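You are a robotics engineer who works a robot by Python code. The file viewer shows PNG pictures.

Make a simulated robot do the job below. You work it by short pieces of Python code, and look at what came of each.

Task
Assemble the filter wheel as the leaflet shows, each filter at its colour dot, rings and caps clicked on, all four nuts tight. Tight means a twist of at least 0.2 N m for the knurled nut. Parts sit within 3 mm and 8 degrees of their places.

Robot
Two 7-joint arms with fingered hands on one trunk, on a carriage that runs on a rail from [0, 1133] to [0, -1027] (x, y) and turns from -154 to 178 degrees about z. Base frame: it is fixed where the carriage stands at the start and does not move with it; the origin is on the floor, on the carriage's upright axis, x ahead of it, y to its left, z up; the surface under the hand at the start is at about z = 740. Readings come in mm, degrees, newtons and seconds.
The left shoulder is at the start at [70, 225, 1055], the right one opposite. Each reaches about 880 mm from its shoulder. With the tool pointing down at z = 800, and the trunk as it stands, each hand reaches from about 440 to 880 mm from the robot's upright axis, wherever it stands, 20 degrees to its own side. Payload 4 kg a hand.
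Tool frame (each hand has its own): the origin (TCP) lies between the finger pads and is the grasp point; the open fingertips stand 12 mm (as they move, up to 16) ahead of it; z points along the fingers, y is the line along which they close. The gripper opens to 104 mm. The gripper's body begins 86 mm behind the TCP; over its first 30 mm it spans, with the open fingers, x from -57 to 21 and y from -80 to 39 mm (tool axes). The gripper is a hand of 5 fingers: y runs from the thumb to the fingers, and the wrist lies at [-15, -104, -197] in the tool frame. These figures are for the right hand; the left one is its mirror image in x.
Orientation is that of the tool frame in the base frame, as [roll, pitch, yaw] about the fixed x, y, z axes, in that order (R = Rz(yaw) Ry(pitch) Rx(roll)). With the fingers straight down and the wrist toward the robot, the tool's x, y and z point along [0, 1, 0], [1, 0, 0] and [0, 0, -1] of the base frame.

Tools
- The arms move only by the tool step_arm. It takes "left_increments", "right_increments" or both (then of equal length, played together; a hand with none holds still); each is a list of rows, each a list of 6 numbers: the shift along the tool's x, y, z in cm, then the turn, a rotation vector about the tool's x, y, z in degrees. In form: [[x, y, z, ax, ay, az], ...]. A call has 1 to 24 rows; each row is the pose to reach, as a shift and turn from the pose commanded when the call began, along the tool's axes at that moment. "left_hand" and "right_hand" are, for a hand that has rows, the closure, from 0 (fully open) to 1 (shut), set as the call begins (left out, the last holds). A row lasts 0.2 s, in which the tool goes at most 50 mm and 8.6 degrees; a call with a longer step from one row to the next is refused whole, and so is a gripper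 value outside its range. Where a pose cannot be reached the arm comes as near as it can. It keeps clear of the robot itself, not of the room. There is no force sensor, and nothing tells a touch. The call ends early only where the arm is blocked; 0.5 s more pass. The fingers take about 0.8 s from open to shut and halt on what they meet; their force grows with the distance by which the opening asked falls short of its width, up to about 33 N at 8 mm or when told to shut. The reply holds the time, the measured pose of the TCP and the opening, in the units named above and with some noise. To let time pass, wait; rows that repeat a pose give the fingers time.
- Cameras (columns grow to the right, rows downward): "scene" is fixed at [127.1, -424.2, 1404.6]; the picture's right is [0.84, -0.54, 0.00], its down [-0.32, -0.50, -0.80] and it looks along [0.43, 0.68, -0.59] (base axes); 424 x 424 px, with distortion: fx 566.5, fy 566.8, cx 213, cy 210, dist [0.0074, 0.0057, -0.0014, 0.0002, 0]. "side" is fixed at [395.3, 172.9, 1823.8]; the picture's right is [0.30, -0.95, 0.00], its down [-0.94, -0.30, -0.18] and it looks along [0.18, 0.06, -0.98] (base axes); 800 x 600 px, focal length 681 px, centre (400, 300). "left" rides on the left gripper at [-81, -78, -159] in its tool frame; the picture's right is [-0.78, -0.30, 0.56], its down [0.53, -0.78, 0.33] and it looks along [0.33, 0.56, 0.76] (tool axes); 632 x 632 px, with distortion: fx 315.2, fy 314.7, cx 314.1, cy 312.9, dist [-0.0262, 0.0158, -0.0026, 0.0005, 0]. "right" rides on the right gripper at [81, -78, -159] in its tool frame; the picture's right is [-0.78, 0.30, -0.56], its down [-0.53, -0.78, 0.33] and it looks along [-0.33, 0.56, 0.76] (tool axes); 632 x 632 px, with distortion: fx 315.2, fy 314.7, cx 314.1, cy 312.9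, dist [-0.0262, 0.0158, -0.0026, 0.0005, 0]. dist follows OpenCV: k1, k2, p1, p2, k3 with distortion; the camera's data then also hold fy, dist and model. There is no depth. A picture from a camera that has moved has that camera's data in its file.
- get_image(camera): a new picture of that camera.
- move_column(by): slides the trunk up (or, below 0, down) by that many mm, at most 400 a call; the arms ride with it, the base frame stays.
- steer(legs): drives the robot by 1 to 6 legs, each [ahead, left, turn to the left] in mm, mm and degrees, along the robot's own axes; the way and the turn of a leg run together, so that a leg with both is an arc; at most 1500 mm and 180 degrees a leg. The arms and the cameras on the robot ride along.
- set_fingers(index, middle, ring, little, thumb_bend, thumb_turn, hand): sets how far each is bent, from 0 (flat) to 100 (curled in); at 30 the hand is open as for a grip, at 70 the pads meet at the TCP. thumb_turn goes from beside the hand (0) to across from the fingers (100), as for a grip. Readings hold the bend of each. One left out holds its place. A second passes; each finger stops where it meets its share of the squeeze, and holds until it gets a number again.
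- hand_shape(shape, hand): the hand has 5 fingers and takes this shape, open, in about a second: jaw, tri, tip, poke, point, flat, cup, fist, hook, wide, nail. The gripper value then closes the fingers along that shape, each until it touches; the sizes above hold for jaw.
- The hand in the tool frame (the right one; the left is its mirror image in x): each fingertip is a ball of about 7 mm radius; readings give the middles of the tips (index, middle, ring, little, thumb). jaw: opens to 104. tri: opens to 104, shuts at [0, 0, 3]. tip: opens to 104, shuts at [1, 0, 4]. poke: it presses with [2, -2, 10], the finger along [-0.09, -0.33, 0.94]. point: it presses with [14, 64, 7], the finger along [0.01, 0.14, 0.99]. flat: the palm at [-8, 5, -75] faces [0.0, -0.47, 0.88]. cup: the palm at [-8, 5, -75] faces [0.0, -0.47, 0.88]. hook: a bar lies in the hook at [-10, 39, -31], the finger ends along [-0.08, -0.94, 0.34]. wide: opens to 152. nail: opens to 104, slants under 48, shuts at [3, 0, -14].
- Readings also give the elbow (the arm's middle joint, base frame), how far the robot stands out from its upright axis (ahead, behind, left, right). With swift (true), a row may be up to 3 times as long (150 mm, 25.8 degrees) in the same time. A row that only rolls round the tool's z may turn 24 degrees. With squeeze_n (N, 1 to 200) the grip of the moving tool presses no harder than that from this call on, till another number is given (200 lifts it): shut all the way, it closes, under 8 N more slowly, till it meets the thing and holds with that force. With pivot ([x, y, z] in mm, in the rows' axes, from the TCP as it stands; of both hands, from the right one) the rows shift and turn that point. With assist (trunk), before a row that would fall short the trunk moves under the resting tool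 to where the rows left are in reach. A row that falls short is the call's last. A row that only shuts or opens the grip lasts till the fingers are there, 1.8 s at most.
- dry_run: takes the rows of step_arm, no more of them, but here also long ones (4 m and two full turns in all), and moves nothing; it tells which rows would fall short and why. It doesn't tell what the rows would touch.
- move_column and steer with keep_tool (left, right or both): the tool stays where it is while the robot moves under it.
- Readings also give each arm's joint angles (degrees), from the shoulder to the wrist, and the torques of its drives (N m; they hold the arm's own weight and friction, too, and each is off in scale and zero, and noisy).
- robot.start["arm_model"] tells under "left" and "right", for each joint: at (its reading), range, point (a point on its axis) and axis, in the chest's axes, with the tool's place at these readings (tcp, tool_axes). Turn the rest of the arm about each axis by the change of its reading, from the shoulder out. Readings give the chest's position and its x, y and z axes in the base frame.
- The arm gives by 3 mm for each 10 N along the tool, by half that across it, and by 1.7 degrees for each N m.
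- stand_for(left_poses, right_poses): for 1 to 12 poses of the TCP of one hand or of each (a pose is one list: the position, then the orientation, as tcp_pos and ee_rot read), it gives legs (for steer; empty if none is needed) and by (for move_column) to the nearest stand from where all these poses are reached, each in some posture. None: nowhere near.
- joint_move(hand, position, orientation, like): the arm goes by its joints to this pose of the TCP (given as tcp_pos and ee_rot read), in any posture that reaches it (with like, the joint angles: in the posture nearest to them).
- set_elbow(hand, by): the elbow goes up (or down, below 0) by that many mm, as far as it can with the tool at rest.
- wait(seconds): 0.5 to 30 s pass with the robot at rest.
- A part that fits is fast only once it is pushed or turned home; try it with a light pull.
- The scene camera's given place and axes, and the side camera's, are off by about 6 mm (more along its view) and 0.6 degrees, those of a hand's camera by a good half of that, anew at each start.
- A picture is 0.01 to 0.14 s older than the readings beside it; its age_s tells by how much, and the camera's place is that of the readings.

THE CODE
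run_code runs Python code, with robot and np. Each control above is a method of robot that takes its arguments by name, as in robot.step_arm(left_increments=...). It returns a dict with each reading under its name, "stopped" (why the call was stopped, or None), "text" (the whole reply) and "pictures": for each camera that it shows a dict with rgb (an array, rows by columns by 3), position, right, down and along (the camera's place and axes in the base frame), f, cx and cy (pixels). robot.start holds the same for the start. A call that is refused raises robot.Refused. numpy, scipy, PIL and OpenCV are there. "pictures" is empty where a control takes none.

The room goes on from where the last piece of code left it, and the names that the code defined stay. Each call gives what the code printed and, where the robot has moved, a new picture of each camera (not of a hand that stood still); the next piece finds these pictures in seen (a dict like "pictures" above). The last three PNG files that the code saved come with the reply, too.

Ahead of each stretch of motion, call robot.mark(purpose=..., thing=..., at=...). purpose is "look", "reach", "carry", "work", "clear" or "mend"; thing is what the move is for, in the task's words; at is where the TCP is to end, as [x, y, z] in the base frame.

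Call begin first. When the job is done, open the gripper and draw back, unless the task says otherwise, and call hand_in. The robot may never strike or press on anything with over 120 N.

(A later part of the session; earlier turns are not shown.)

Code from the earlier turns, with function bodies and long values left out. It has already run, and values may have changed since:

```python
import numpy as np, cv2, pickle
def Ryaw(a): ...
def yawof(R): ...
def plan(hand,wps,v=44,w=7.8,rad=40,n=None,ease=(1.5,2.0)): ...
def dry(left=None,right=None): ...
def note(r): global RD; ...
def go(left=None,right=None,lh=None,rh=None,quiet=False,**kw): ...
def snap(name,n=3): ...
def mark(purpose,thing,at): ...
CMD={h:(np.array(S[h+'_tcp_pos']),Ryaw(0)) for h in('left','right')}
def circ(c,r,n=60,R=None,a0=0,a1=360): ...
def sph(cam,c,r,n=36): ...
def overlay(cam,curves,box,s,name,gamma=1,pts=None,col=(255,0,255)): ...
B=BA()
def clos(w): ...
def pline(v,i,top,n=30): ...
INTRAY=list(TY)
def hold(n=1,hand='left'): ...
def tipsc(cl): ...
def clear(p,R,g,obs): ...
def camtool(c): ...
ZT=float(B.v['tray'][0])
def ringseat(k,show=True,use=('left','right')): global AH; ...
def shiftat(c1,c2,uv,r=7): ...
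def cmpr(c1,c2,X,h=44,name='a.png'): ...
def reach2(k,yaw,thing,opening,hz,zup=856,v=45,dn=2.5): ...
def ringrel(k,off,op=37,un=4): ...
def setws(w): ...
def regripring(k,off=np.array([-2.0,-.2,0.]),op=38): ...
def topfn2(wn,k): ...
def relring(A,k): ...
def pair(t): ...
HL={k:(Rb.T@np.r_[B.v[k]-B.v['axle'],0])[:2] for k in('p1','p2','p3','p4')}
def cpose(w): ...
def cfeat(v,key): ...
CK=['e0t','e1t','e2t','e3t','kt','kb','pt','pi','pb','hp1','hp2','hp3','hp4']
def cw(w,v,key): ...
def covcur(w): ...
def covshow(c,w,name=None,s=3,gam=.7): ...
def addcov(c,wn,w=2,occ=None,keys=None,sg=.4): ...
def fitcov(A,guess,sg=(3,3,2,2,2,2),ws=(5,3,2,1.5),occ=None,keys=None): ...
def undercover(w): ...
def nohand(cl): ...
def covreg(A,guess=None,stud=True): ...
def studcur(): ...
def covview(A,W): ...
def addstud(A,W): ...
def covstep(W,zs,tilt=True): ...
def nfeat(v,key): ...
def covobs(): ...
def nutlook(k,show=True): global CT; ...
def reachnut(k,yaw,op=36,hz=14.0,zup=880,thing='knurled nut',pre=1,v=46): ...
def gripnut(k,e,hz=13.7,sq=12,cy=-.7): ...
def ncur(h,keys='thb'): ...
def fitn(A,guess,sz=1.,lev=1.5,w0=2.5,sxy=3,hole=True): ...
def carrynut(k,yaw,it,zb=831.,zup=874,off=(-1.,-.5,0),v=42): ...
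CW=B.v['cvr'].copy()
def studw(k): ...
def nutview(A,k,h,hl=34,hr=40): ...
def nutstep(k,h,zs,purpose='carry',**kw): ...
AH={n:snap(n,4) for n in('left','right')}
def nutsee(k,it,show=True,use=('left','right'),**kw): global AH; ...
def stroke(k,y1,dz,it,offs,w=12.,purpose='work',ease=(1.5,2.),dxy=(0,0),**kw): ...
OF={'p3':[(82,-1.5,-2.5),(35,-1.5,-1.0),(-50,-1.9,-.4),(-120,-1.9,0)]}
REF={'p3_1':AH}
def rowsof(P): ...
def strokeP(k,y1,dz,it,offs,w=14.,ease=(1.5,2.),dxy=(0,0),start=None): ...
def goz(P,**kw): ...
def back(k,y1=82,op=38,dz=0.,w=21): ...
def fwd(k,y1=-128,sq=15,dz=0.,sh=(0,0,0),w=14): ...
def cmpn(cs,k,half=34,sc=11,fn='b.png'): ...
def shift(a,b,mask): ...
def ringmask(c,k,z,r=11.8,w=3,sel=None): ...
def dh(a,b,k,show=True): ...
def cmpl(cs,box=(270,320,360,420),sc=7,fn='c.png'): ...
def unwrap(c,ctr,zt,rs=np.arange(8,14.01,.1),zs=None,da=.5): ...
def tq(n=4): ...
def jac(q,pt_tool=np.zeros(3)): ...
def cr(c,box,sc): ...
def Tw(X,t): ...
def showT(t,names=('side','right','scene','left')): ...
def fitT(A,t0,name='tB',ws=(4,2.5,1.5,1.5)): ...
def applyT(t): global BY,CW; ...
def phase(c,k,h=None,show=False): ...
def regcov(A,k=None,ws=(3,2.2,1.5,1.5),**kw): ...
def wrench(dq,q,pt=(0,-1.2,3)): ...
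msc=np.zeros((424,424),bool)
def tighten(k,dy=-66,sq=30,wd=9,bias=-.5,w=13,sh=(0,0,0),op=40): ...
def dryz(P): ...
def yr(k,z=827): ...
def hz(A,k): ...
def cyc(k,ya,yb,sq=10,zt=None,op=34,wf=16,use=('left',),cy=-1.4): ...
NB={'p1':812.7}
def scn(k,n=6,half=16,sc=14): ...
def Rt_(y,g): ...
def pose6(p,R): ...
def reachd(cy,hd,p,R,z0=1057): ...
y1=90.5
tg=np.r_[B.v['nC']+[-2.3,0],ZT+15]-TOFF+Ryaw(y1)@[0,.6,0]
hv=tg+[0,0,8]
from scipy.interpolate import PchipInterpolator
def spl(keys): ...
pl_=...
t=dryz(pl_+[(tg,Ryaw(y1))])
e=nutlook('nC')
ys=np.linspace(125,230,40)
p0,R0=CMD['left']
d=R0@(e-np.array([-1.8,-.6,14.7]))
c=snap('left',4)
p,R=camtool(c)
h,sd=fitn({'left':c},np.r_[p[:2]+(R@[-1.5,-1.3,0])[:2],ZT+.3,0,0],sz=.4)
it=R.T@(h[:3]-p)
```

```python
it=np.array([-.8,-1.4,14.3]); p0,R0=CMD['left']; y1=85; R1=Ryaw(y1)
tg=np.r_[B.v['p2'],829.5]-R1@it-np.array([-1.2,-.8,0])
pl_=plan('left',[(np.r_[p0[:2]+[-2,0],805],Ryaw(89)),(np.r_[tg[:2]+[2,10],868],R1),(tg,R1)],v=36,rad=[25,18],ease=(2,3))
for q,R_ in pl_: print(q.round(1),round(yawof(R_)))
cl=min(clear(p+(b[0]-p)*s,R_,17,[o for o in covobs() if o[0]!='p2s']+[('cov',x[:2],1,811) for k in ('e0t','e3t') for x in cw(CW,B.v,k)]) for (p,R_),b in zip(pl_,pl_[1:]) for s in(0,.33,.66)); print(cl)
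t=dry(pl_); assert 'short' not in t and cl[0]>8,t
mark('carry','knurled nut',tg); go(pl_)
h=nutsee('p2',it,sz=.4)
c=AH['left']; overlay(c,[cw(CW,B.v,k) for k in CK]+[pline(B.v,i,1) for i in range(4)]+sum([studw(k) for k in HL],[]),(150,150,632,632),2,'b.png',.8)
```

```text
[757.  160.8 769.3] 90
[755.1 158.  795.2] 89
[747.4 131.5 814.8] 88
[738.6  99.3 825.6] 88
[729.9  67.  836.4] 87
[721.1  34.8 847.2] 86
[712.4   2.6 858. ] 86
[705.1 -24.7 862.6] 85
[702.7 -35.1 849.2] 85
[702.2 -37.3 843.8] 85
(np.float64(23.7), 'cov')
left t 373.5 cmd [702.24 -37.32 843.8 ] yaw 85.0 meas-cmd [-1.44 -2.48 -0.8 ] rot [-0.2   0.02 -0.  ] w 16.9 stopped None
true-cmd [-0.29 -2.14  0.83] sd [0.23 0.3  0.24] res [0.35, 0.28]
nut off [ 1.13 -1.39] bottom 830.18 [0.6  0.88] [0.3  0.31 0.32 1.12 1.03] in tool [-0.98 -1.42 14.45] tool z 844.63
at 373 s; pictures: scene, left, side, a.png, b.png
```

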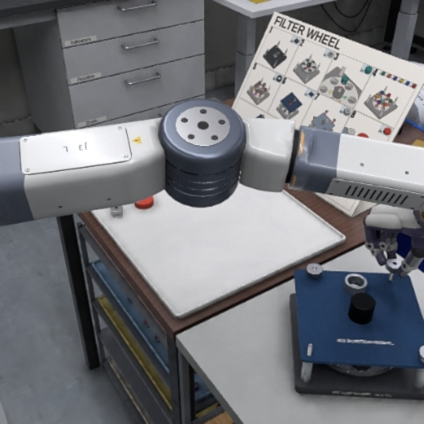

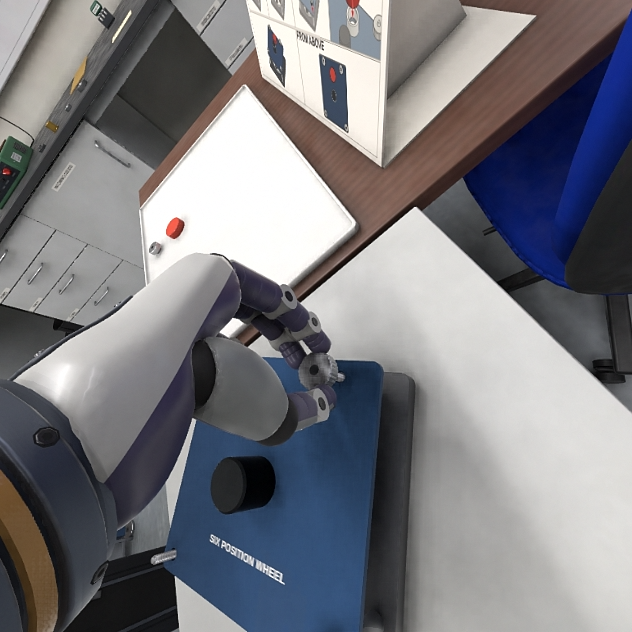

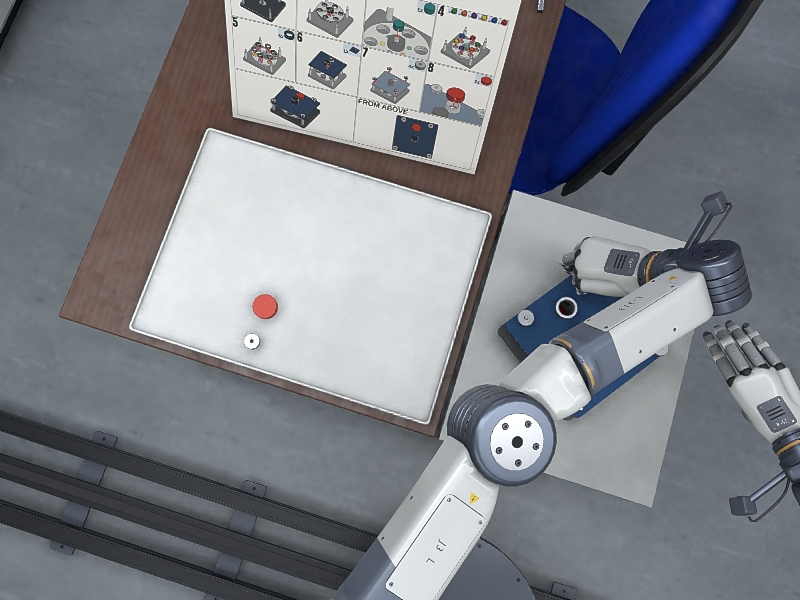

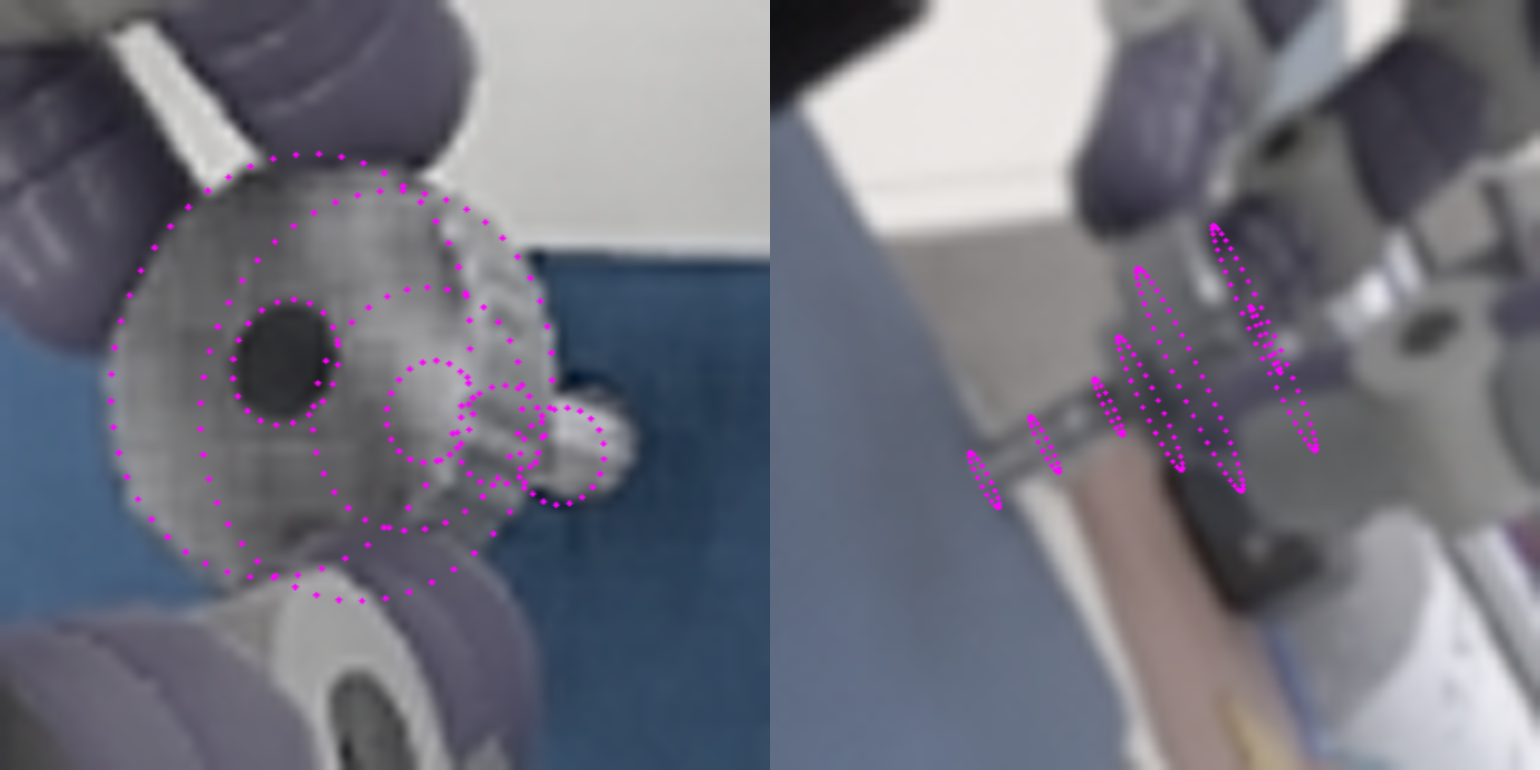

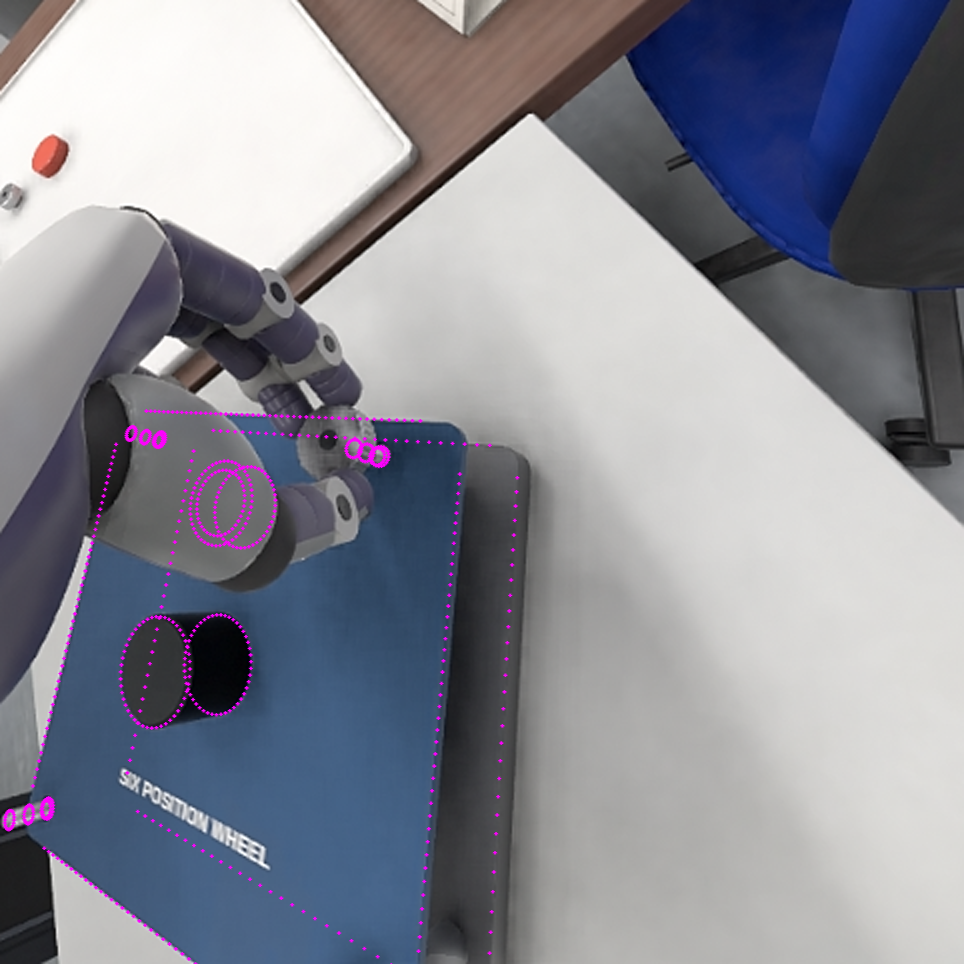

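```python
it=np.array([-1.,-1.4,14.4])
nutstep('p2',h+np.r_[0,-.5,0,0,0],[828.2,828.2])
h=nutsee('p2',it,sz=.4)
```

```text
left t 374.1 cmd [701.11 -35.43 841.82] yaw 85.0 meas-cmd [-1.71 -2.07  0.48] rot [-0.2   0.02 -0.  ] w 16.6 stopped None
true-cmd [-0.27 -1.93  1.02] sd [0.21 0.28 0.23] res [0.35, 0.32]
nut off [0.47 0.56] bottom 828.21 [-0.73 -1.92] [0.3  0.31 0.32 1.11 0.99] in tool [-1.43 -1.53 14.63] tool z 842.84
at 374 s; pictures: scene, side, a.png
```

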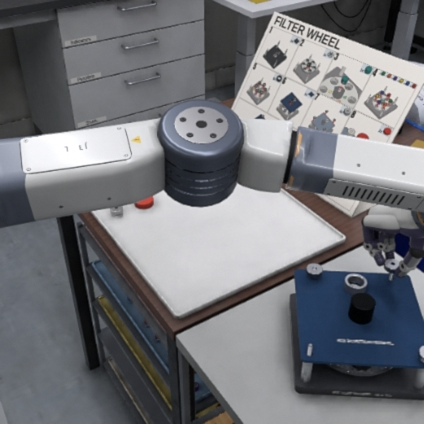

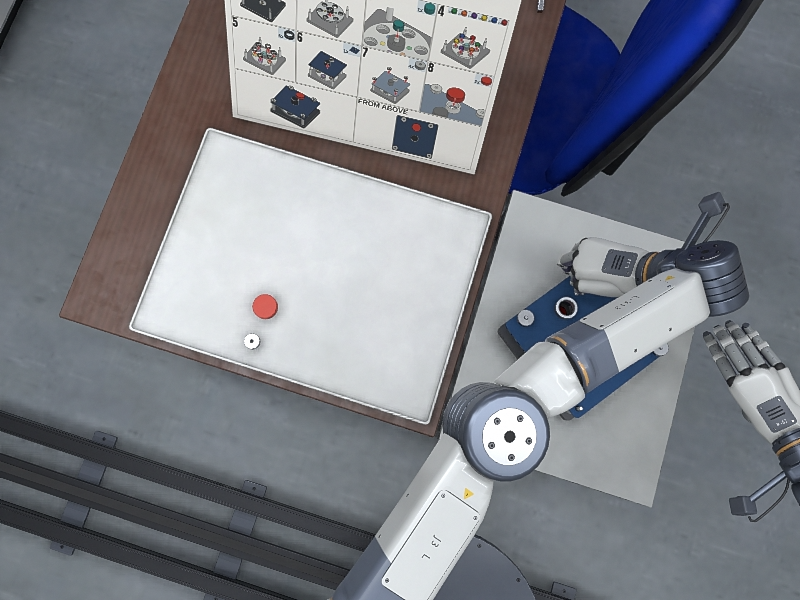

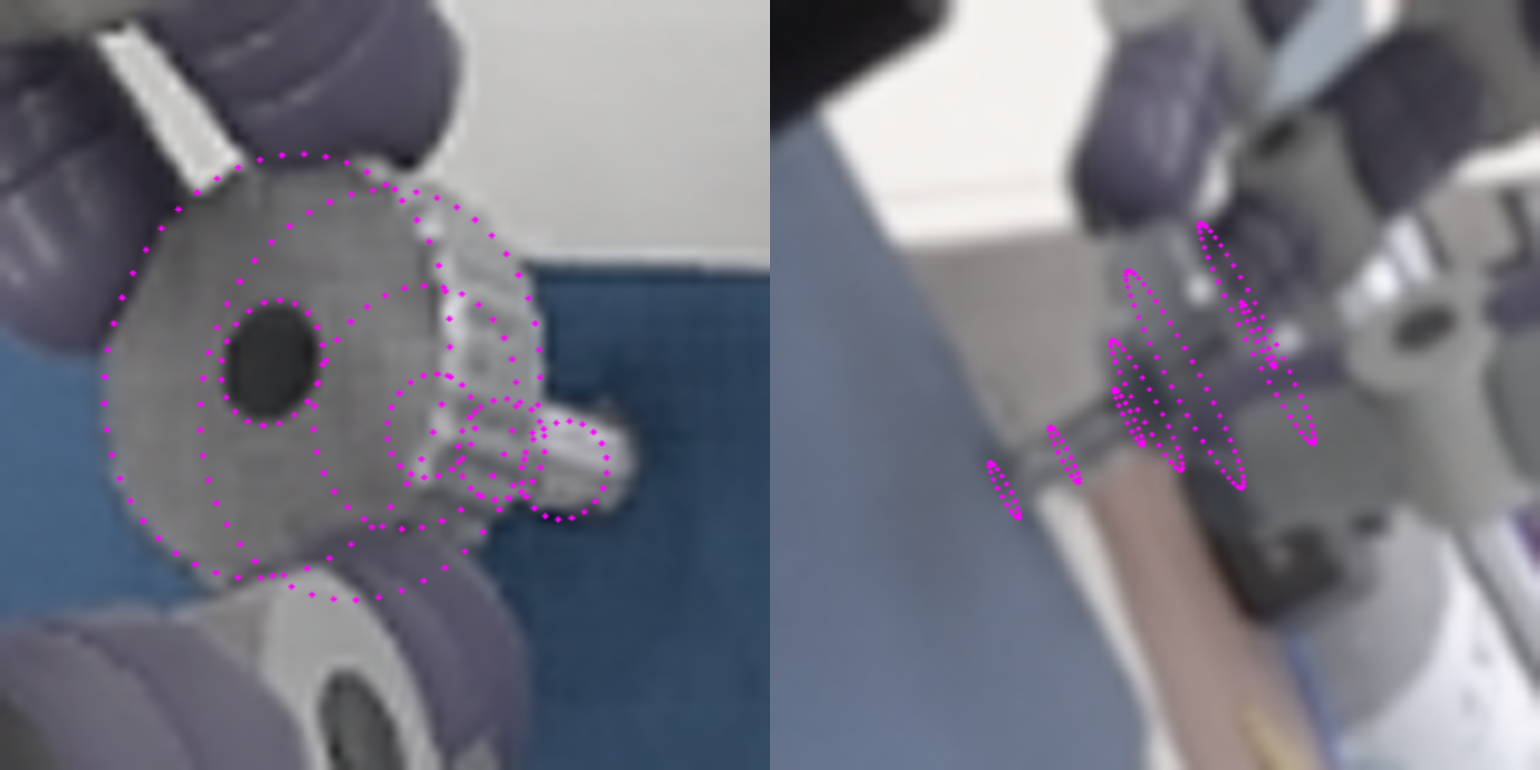

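```python
it=np.array([-1.3,-1.5,14.5])
nutstep('p2',h+np.r_[0,-.5,0,0,0],[826.5,824.5,822.5,821.5])
h=nutsee('p2',it,sz=.6); print(RD['left_joint torques'])
P=[(np.r_[CMD['left'][0][:2],827],Ryaw(85)),(np.r_[B.v['p2']+[1,1],827],Ryaw(0)),(np.r_[B.v['p2']+[1,1],826],Ryaw(-60))]
for y in (-105,-110,-113,-116): print(y,'short' in dryz(P+[(np.r_[B.v['p2']+[1.5,0],826],Ryaw(y))]))
```

```text
left t 375.4 cmd [700.65 -35.49 835.11] yaw 85.0 meas-cmd [-0.85 -1.51 -0.41] rot [-0.2   0.02 -0.  ] w 15.9 stopped None
true-cmd [ 0.21 -1.89  1.13] sd [0.21 0.28 0.22] res [0.31, 0.36]
nut off [0.65 0.38] bottom 821.04 [-1.1  -3.38] [0.35 0.35 0.41 1.16 1.11] in tool [-1.6  -1.67 15.21] tool z 836.24
[19.52, 0.06, 2.12, -2.04, -0.37, -0.73, -0.13]
-105 False
-110 False
-113 False
-116 True
at 375 s; pictures: scene, left, side, a.png
```

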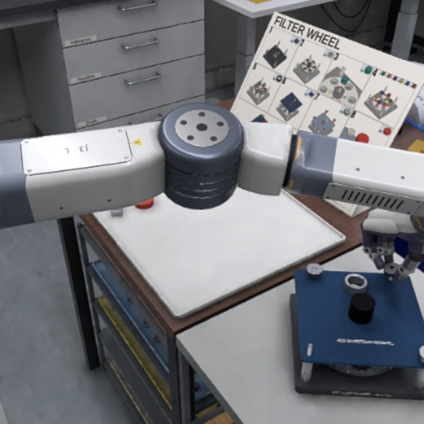

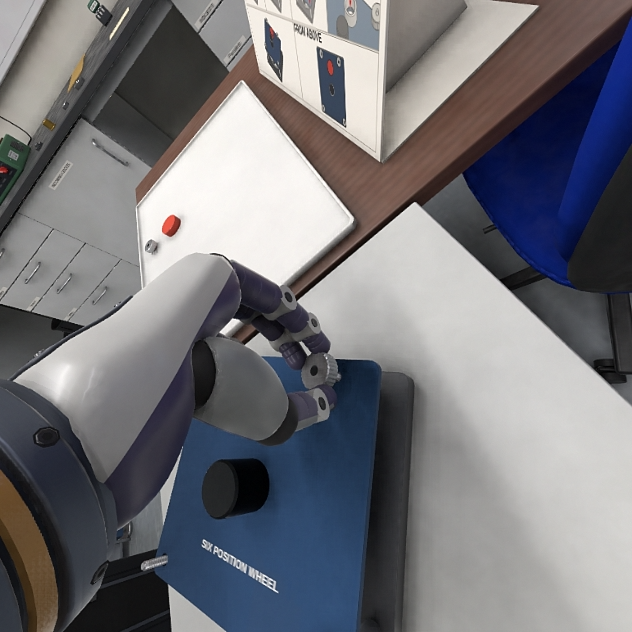

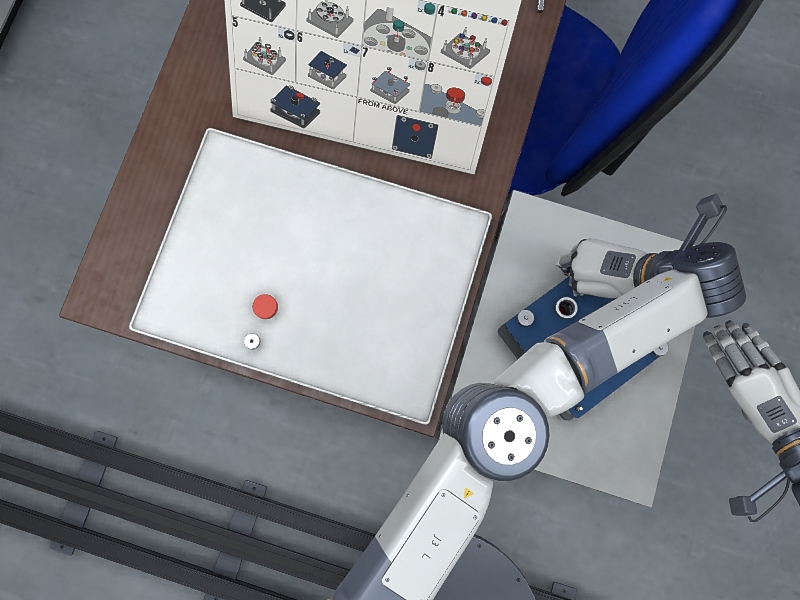

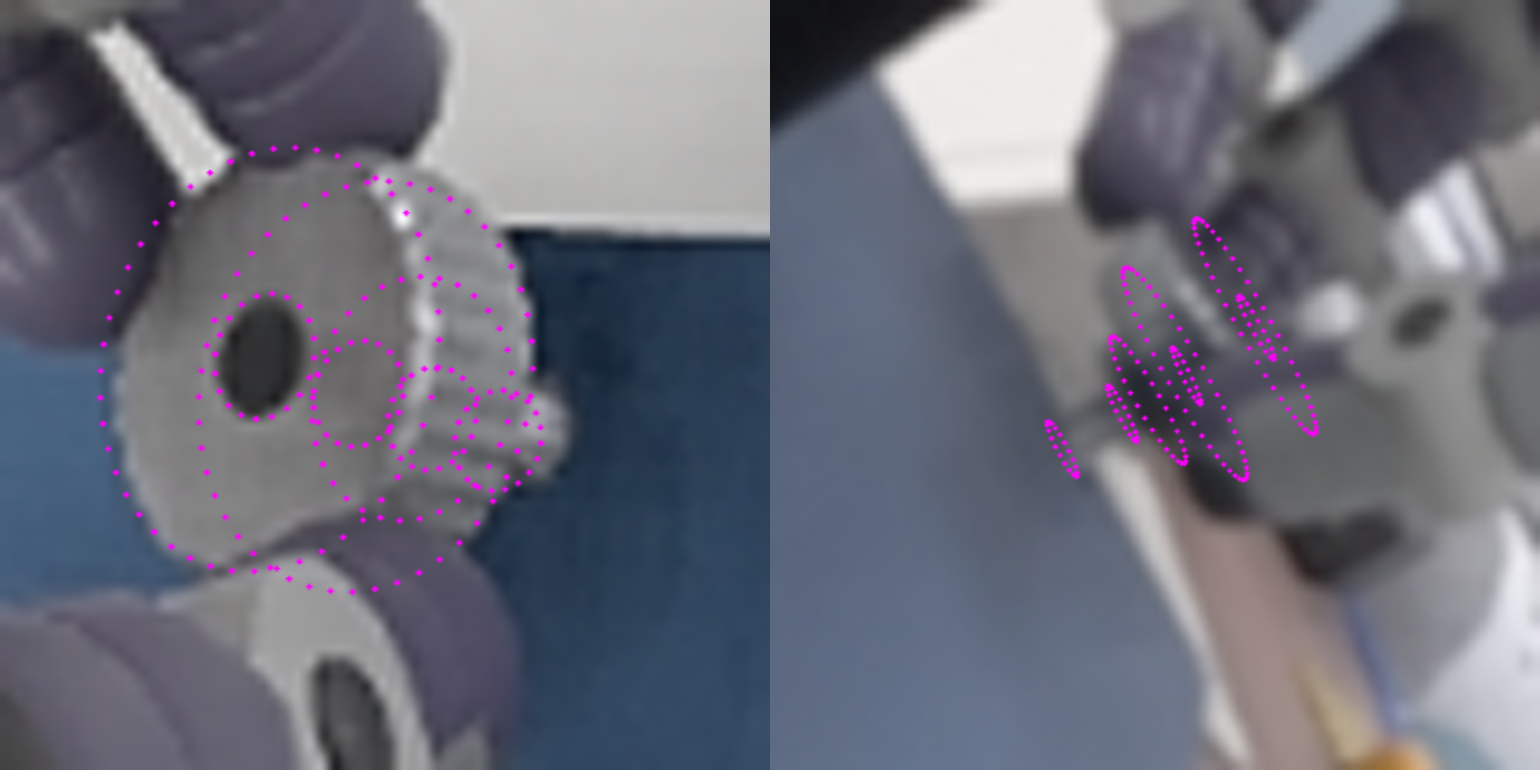

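```python
h2,sd=fitn(AH,h,sz=1.,lev=8); print(h2,sd)
p0,R0=CMD['left']; tg=np.r_[p0[:2]+[1.1,0],825.3]
mark('work','knurled nut',tg); go([(p0+[.2,0,-1.5],R0),(p0+[.7,0,-5.5],R0),(tg+[0,0,.8],R0),(tg,R0)],lh=clos(33))
h=nutsee('p2',np.array([0,-1.3,12.8]),sz=1.)
```

```text
[703.48 -39.61 820.51  -4.59 -10.33] [0.41 0.44 0.52 1.6  1.2 ]
left t 376.7 cmd [701.75 -35.49 825.3 ] yaw 85.0 meas-cmd [-0.85 -1.11 -0.5 ] rot [-0.19  0.12  0.  ] w 32.1 stopped None
true-cmd [ 0.25 -1.51  0.16] sd [0.22 0.29 0.22] res [0.44, 0.32]
nut off [0.61 0.23] bottom 814.02 [-0.03  0.19] [0.27 0.3  0.3  0.94 0.93] in tool [-0.51 -2.3  11.45] tool z 825.46
at 377 s; pictures: scene, left, side, a.png
```

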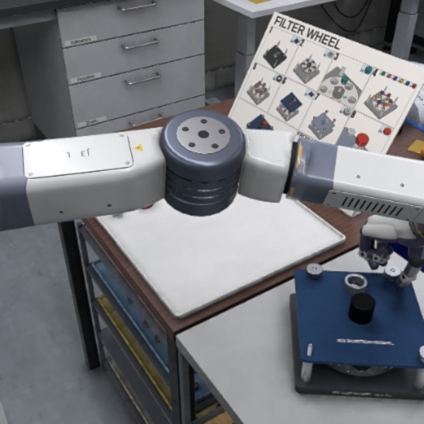

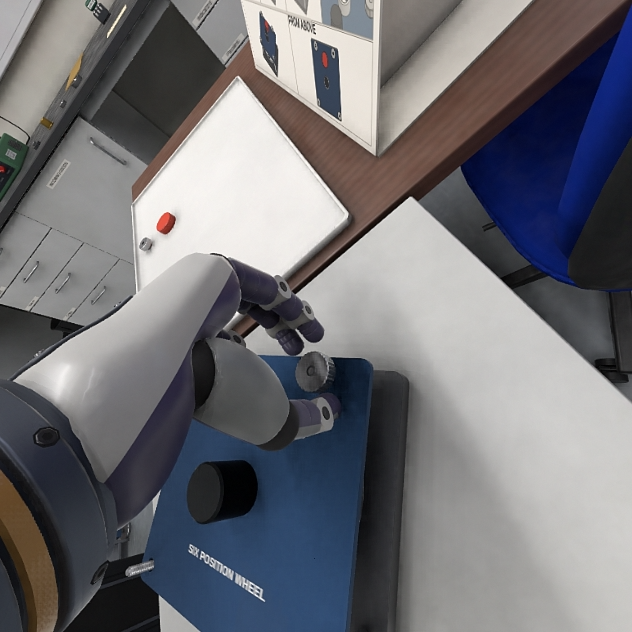

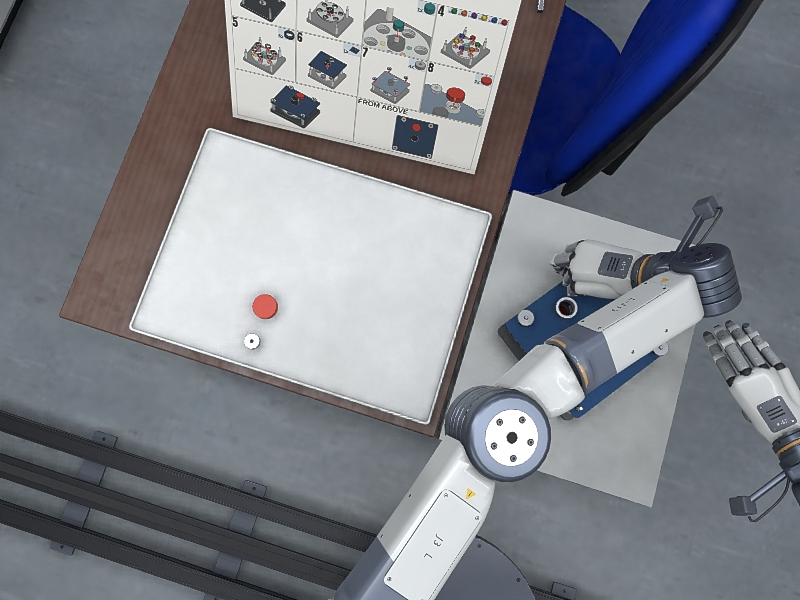

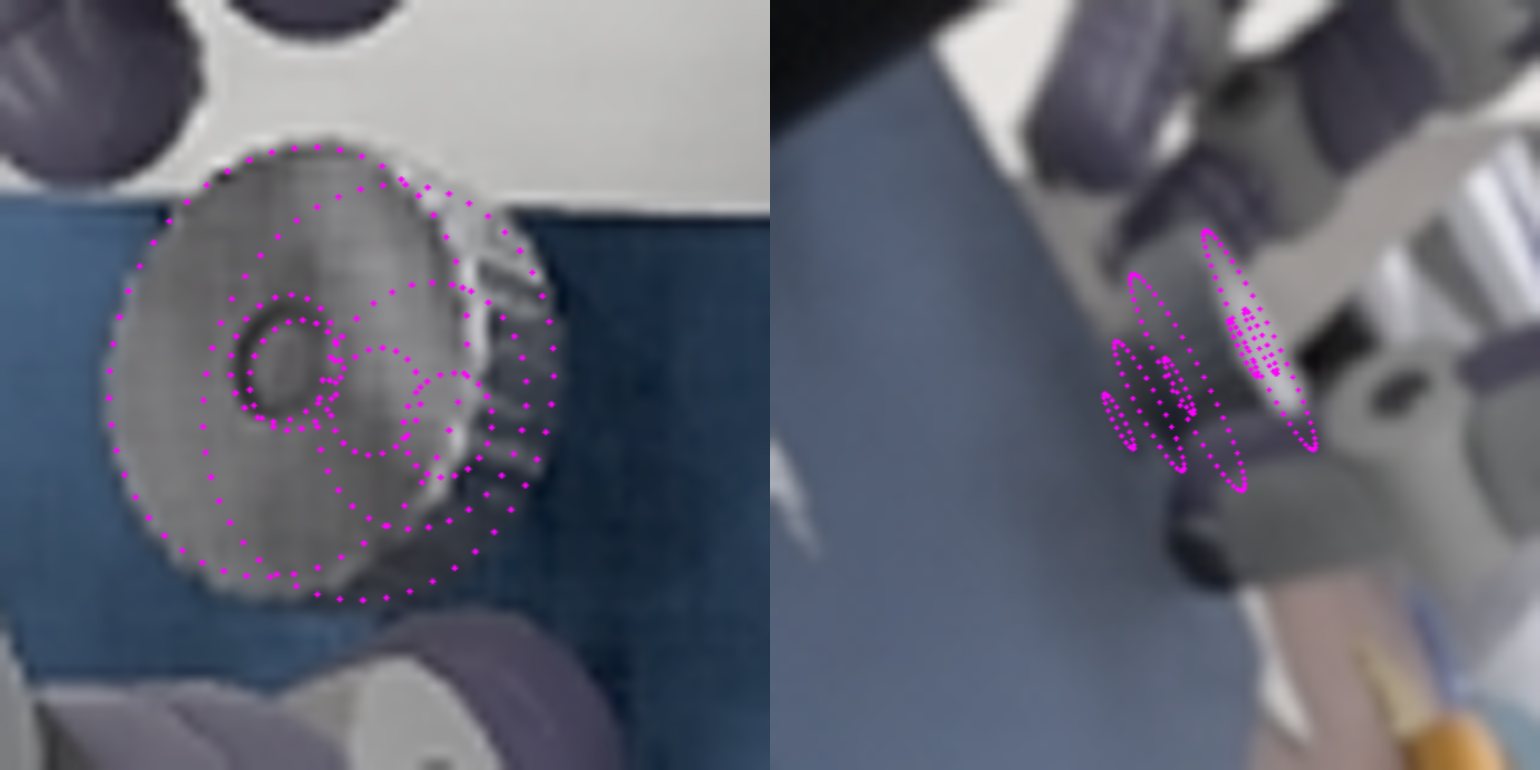

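```python
OF['p2']=[(86,-.4,-1.7),(30,-1.4,-1.3),(-40,-1.8,-1.2),(-111,-1.3,-.7)]
S0=snap('scene',2); REF['p2']=[AH]
fwd('p2',y1=-110,sq=11,dz=lambda s:-1.7*min(1,2.5*s),sh=(-.5,-.9,-1.),w=14)
h=nutsee('p2',np.array([0,-1.3,12.3]),sz=.6); print(shift(S0,snap('scene',2),msc))
```

```text
left t 380.9 cmd [702.61 -40.   824.6 ] yaw -110.0 meas-cmd [ 0.19 -1.9  -0.5 ] rot [-0.48 -0.14 -0.1 ] w 18.0 stopped None
[[-9.2, 13.1, 4.5], [9.6, 11.0, 3.4]] [-0.3, -20.5, 2.0] [19.54, -0.33, 1.34, 0.79, 0.49, -1.21, 0.22]
true-cmd [-0.25 -1.37  0.44] sd [0.17 0.14 0.1 ] res [0.51, 0.32]
nut off [ 1.25 -0.08] bottom 812.80 [ 0.26 -0.07] [0.3  0.4  0.45 1.06 1.08] in tool [-0.08 -1.9  12.22] tool z 825.04
(array([0.07, 0.02]), np.float64(2.481146272890732))
at 381 s; pictures: scene, left, side, a.png
```

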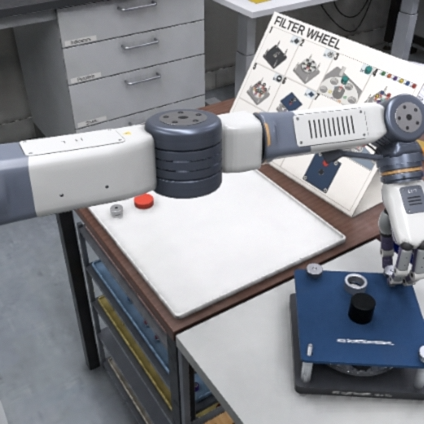

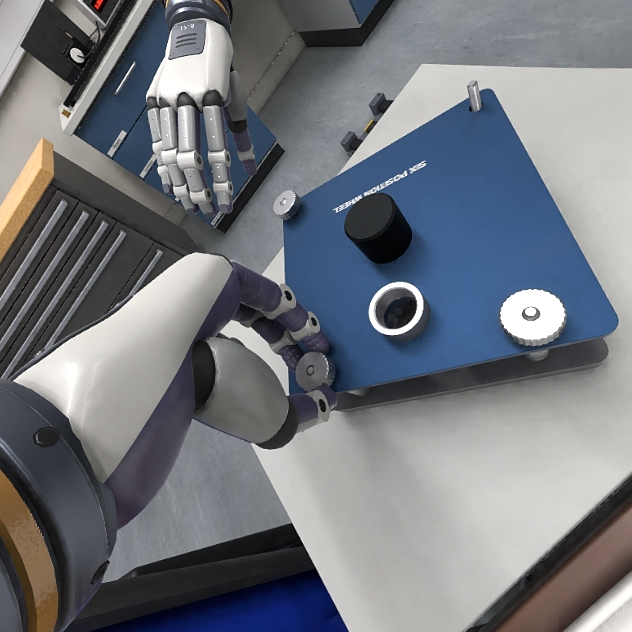

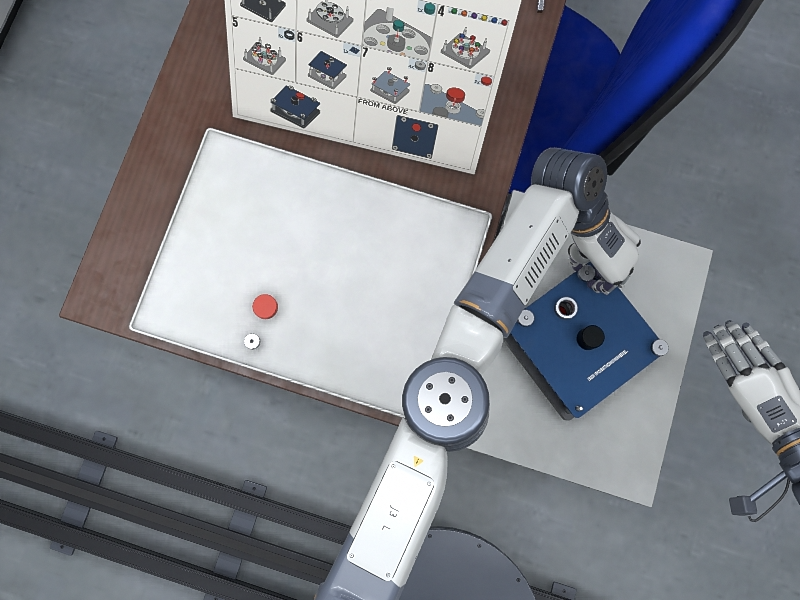

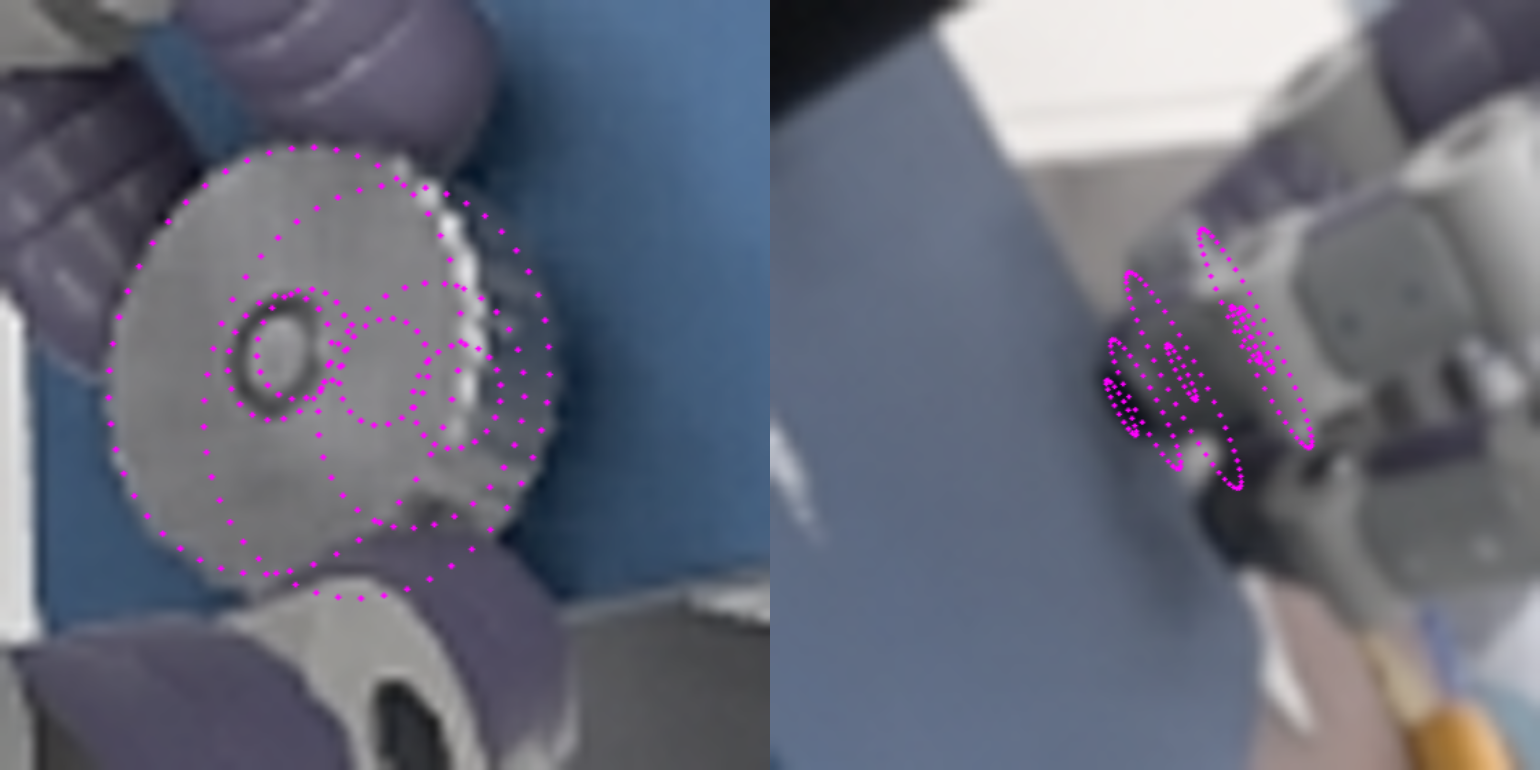

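```python
CP1=AH['left']; NB['p2']=812.9
for i in range(2):
    cyc('p2',86,-110,zt=825.0-.2*i,wf=15,use=('left','right'))
cmpn([a['right'] for a in REF['p2']],'p2',half=22,sc=10)
for i in range(1,len(REF['p2'])): 
    a,b=REF['p2'][0]['right'],REF['p2'][i]['right']; zz=a.proj(np.array([[*B.v['p2'],826.],[*B.v['p2'],827.]])); print(zz[1]-zz[0])
```

```text
left t 383.7 cmd [702.2  -36.69 824.6 ] yaw 86.0 meas-cmd [-2.2  -0.51 -0.1 ] rot [ 0.09 -0.11  0.2 ] w 35.1 stopped None
true-cmd [-0.37 -1.19  1.15] sd [0.22 0.28 0.22] res [0.46, 0.31]
nut off [0.82 0.12] bottom 813.72 [-0.71 -0.32] [0.26 0.28 0.28 0.94 0.92] in tool [-0.75 -1.55 12.04] tool z 825.75
left t 388.8 cmd [702.61 -40.   823.85] yaw -110.0 meas-cmd [-1.21 -2.   -0.55] rot [-0.1  -0.28 -0.1 ] w 14.3 stopped None
[[-8.5, 13.1, 4.2], [8.7, 12.3, 4.6]] [0.8, -20.1, 3.3] [23.25, 0.83, 1.88, 1.09, 0.35, 0.18, -0.01]
base shift [0.05 0.03]
left t 391.8 cmd [702.2  -36.69 823.85] yaw 86.0 meas-cmd [-1.8  -0.91 -0.35] rot [-0.01 -0.1  -0.  ] w 33.8 stopped None
true-cmd [-0.35 -1.23  0.75] sd [0.22 0.29 0.22] res [0.49, 0.35]
nut off [0.8  0.42] bottom 813.02 [-0.53 -0.25] [0.26 0.28 0.27 0.96 0.93] in tool [-0.69 -1.25 11.57] tool z 824.59
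left t 396.5 cmd [702.61 -40.   824.05] yaw -110.0 meas-cmd [-1.51 -0.5  -0.65] rot [-0.57 -0.11 -0.  ] w 9.2 stopped None
[[-8.1, 10.0, 4.1], [9.1, 8.8, 4.3]] [0.2, -16.4, 3.1] [22.28, -0.45, 1.82, 1.44, 0.52, -0.37, 0.11]
base shift [0.05 0.04]
[ 0.84 -0.49]
[ 0.84 -0.49]
at 397 s; pictures: scene, left, side, b.png
```

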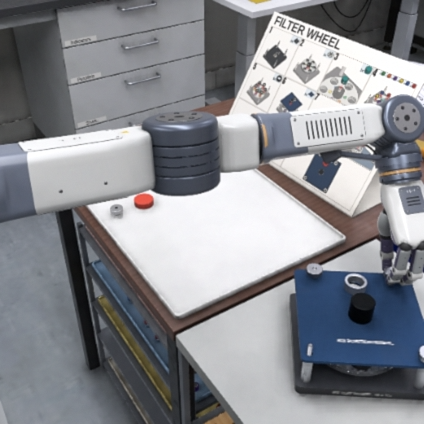

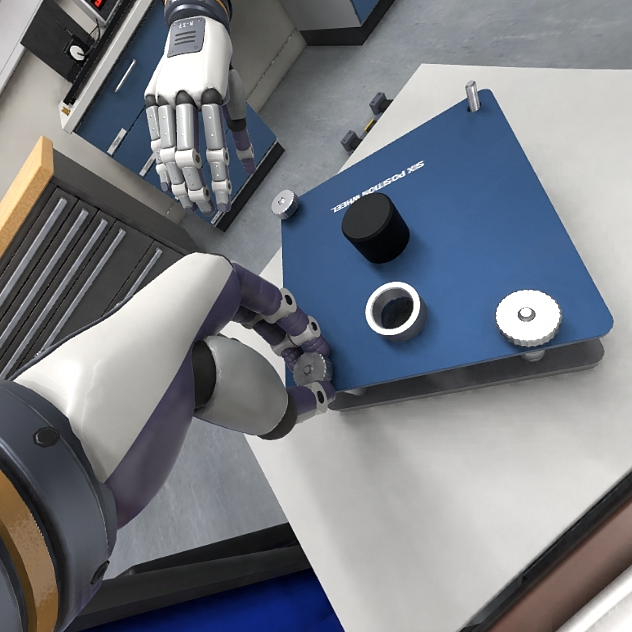

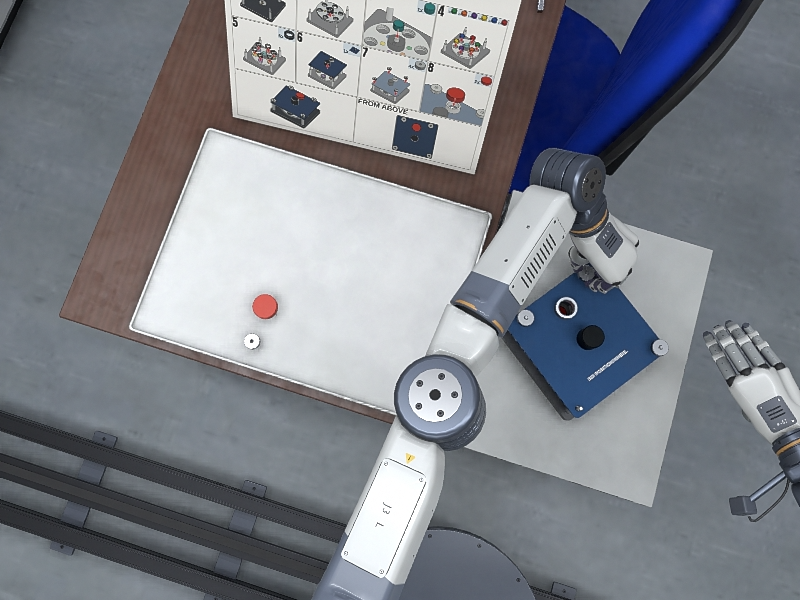

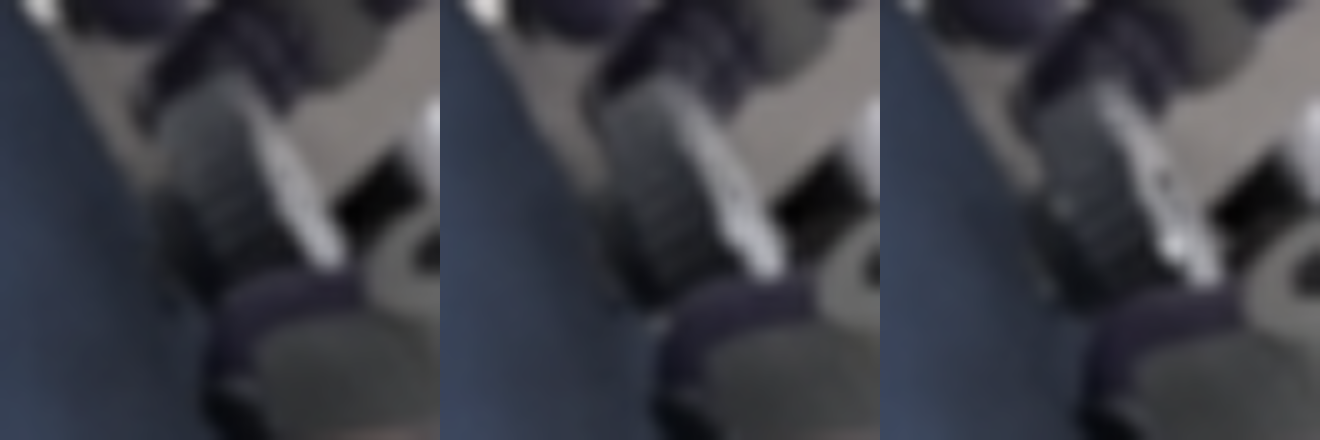

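```python
h=nutsee('p2',np.array([0,-1.5,11.5]),sz=.6,show=False); c=AH['left']
overlay(c,[sph(c,t,7) for t in tipsc(c)[[0,1,4]]]+ncur(h,'tb'),(265,315,365,425),9,'a.png',.8)
cmpl([CP1,c]); cmpn([AH['right']],'p2',half=30,sc=12)
```

```text
true-cmd [-1.32  0.   -0.26] sd [0.18 0.14 0.11] res [0.57, 0.31]
nut off [1.07 0.4 ] bottom 812.60 [-0.22 -1.29] [0.3  0.43 0.47 1.12 1.14] in tool [ 1.11 -1.36 11.18] tool z 823.79
at 397 s; pictures: a.png, c.png, b.png
```

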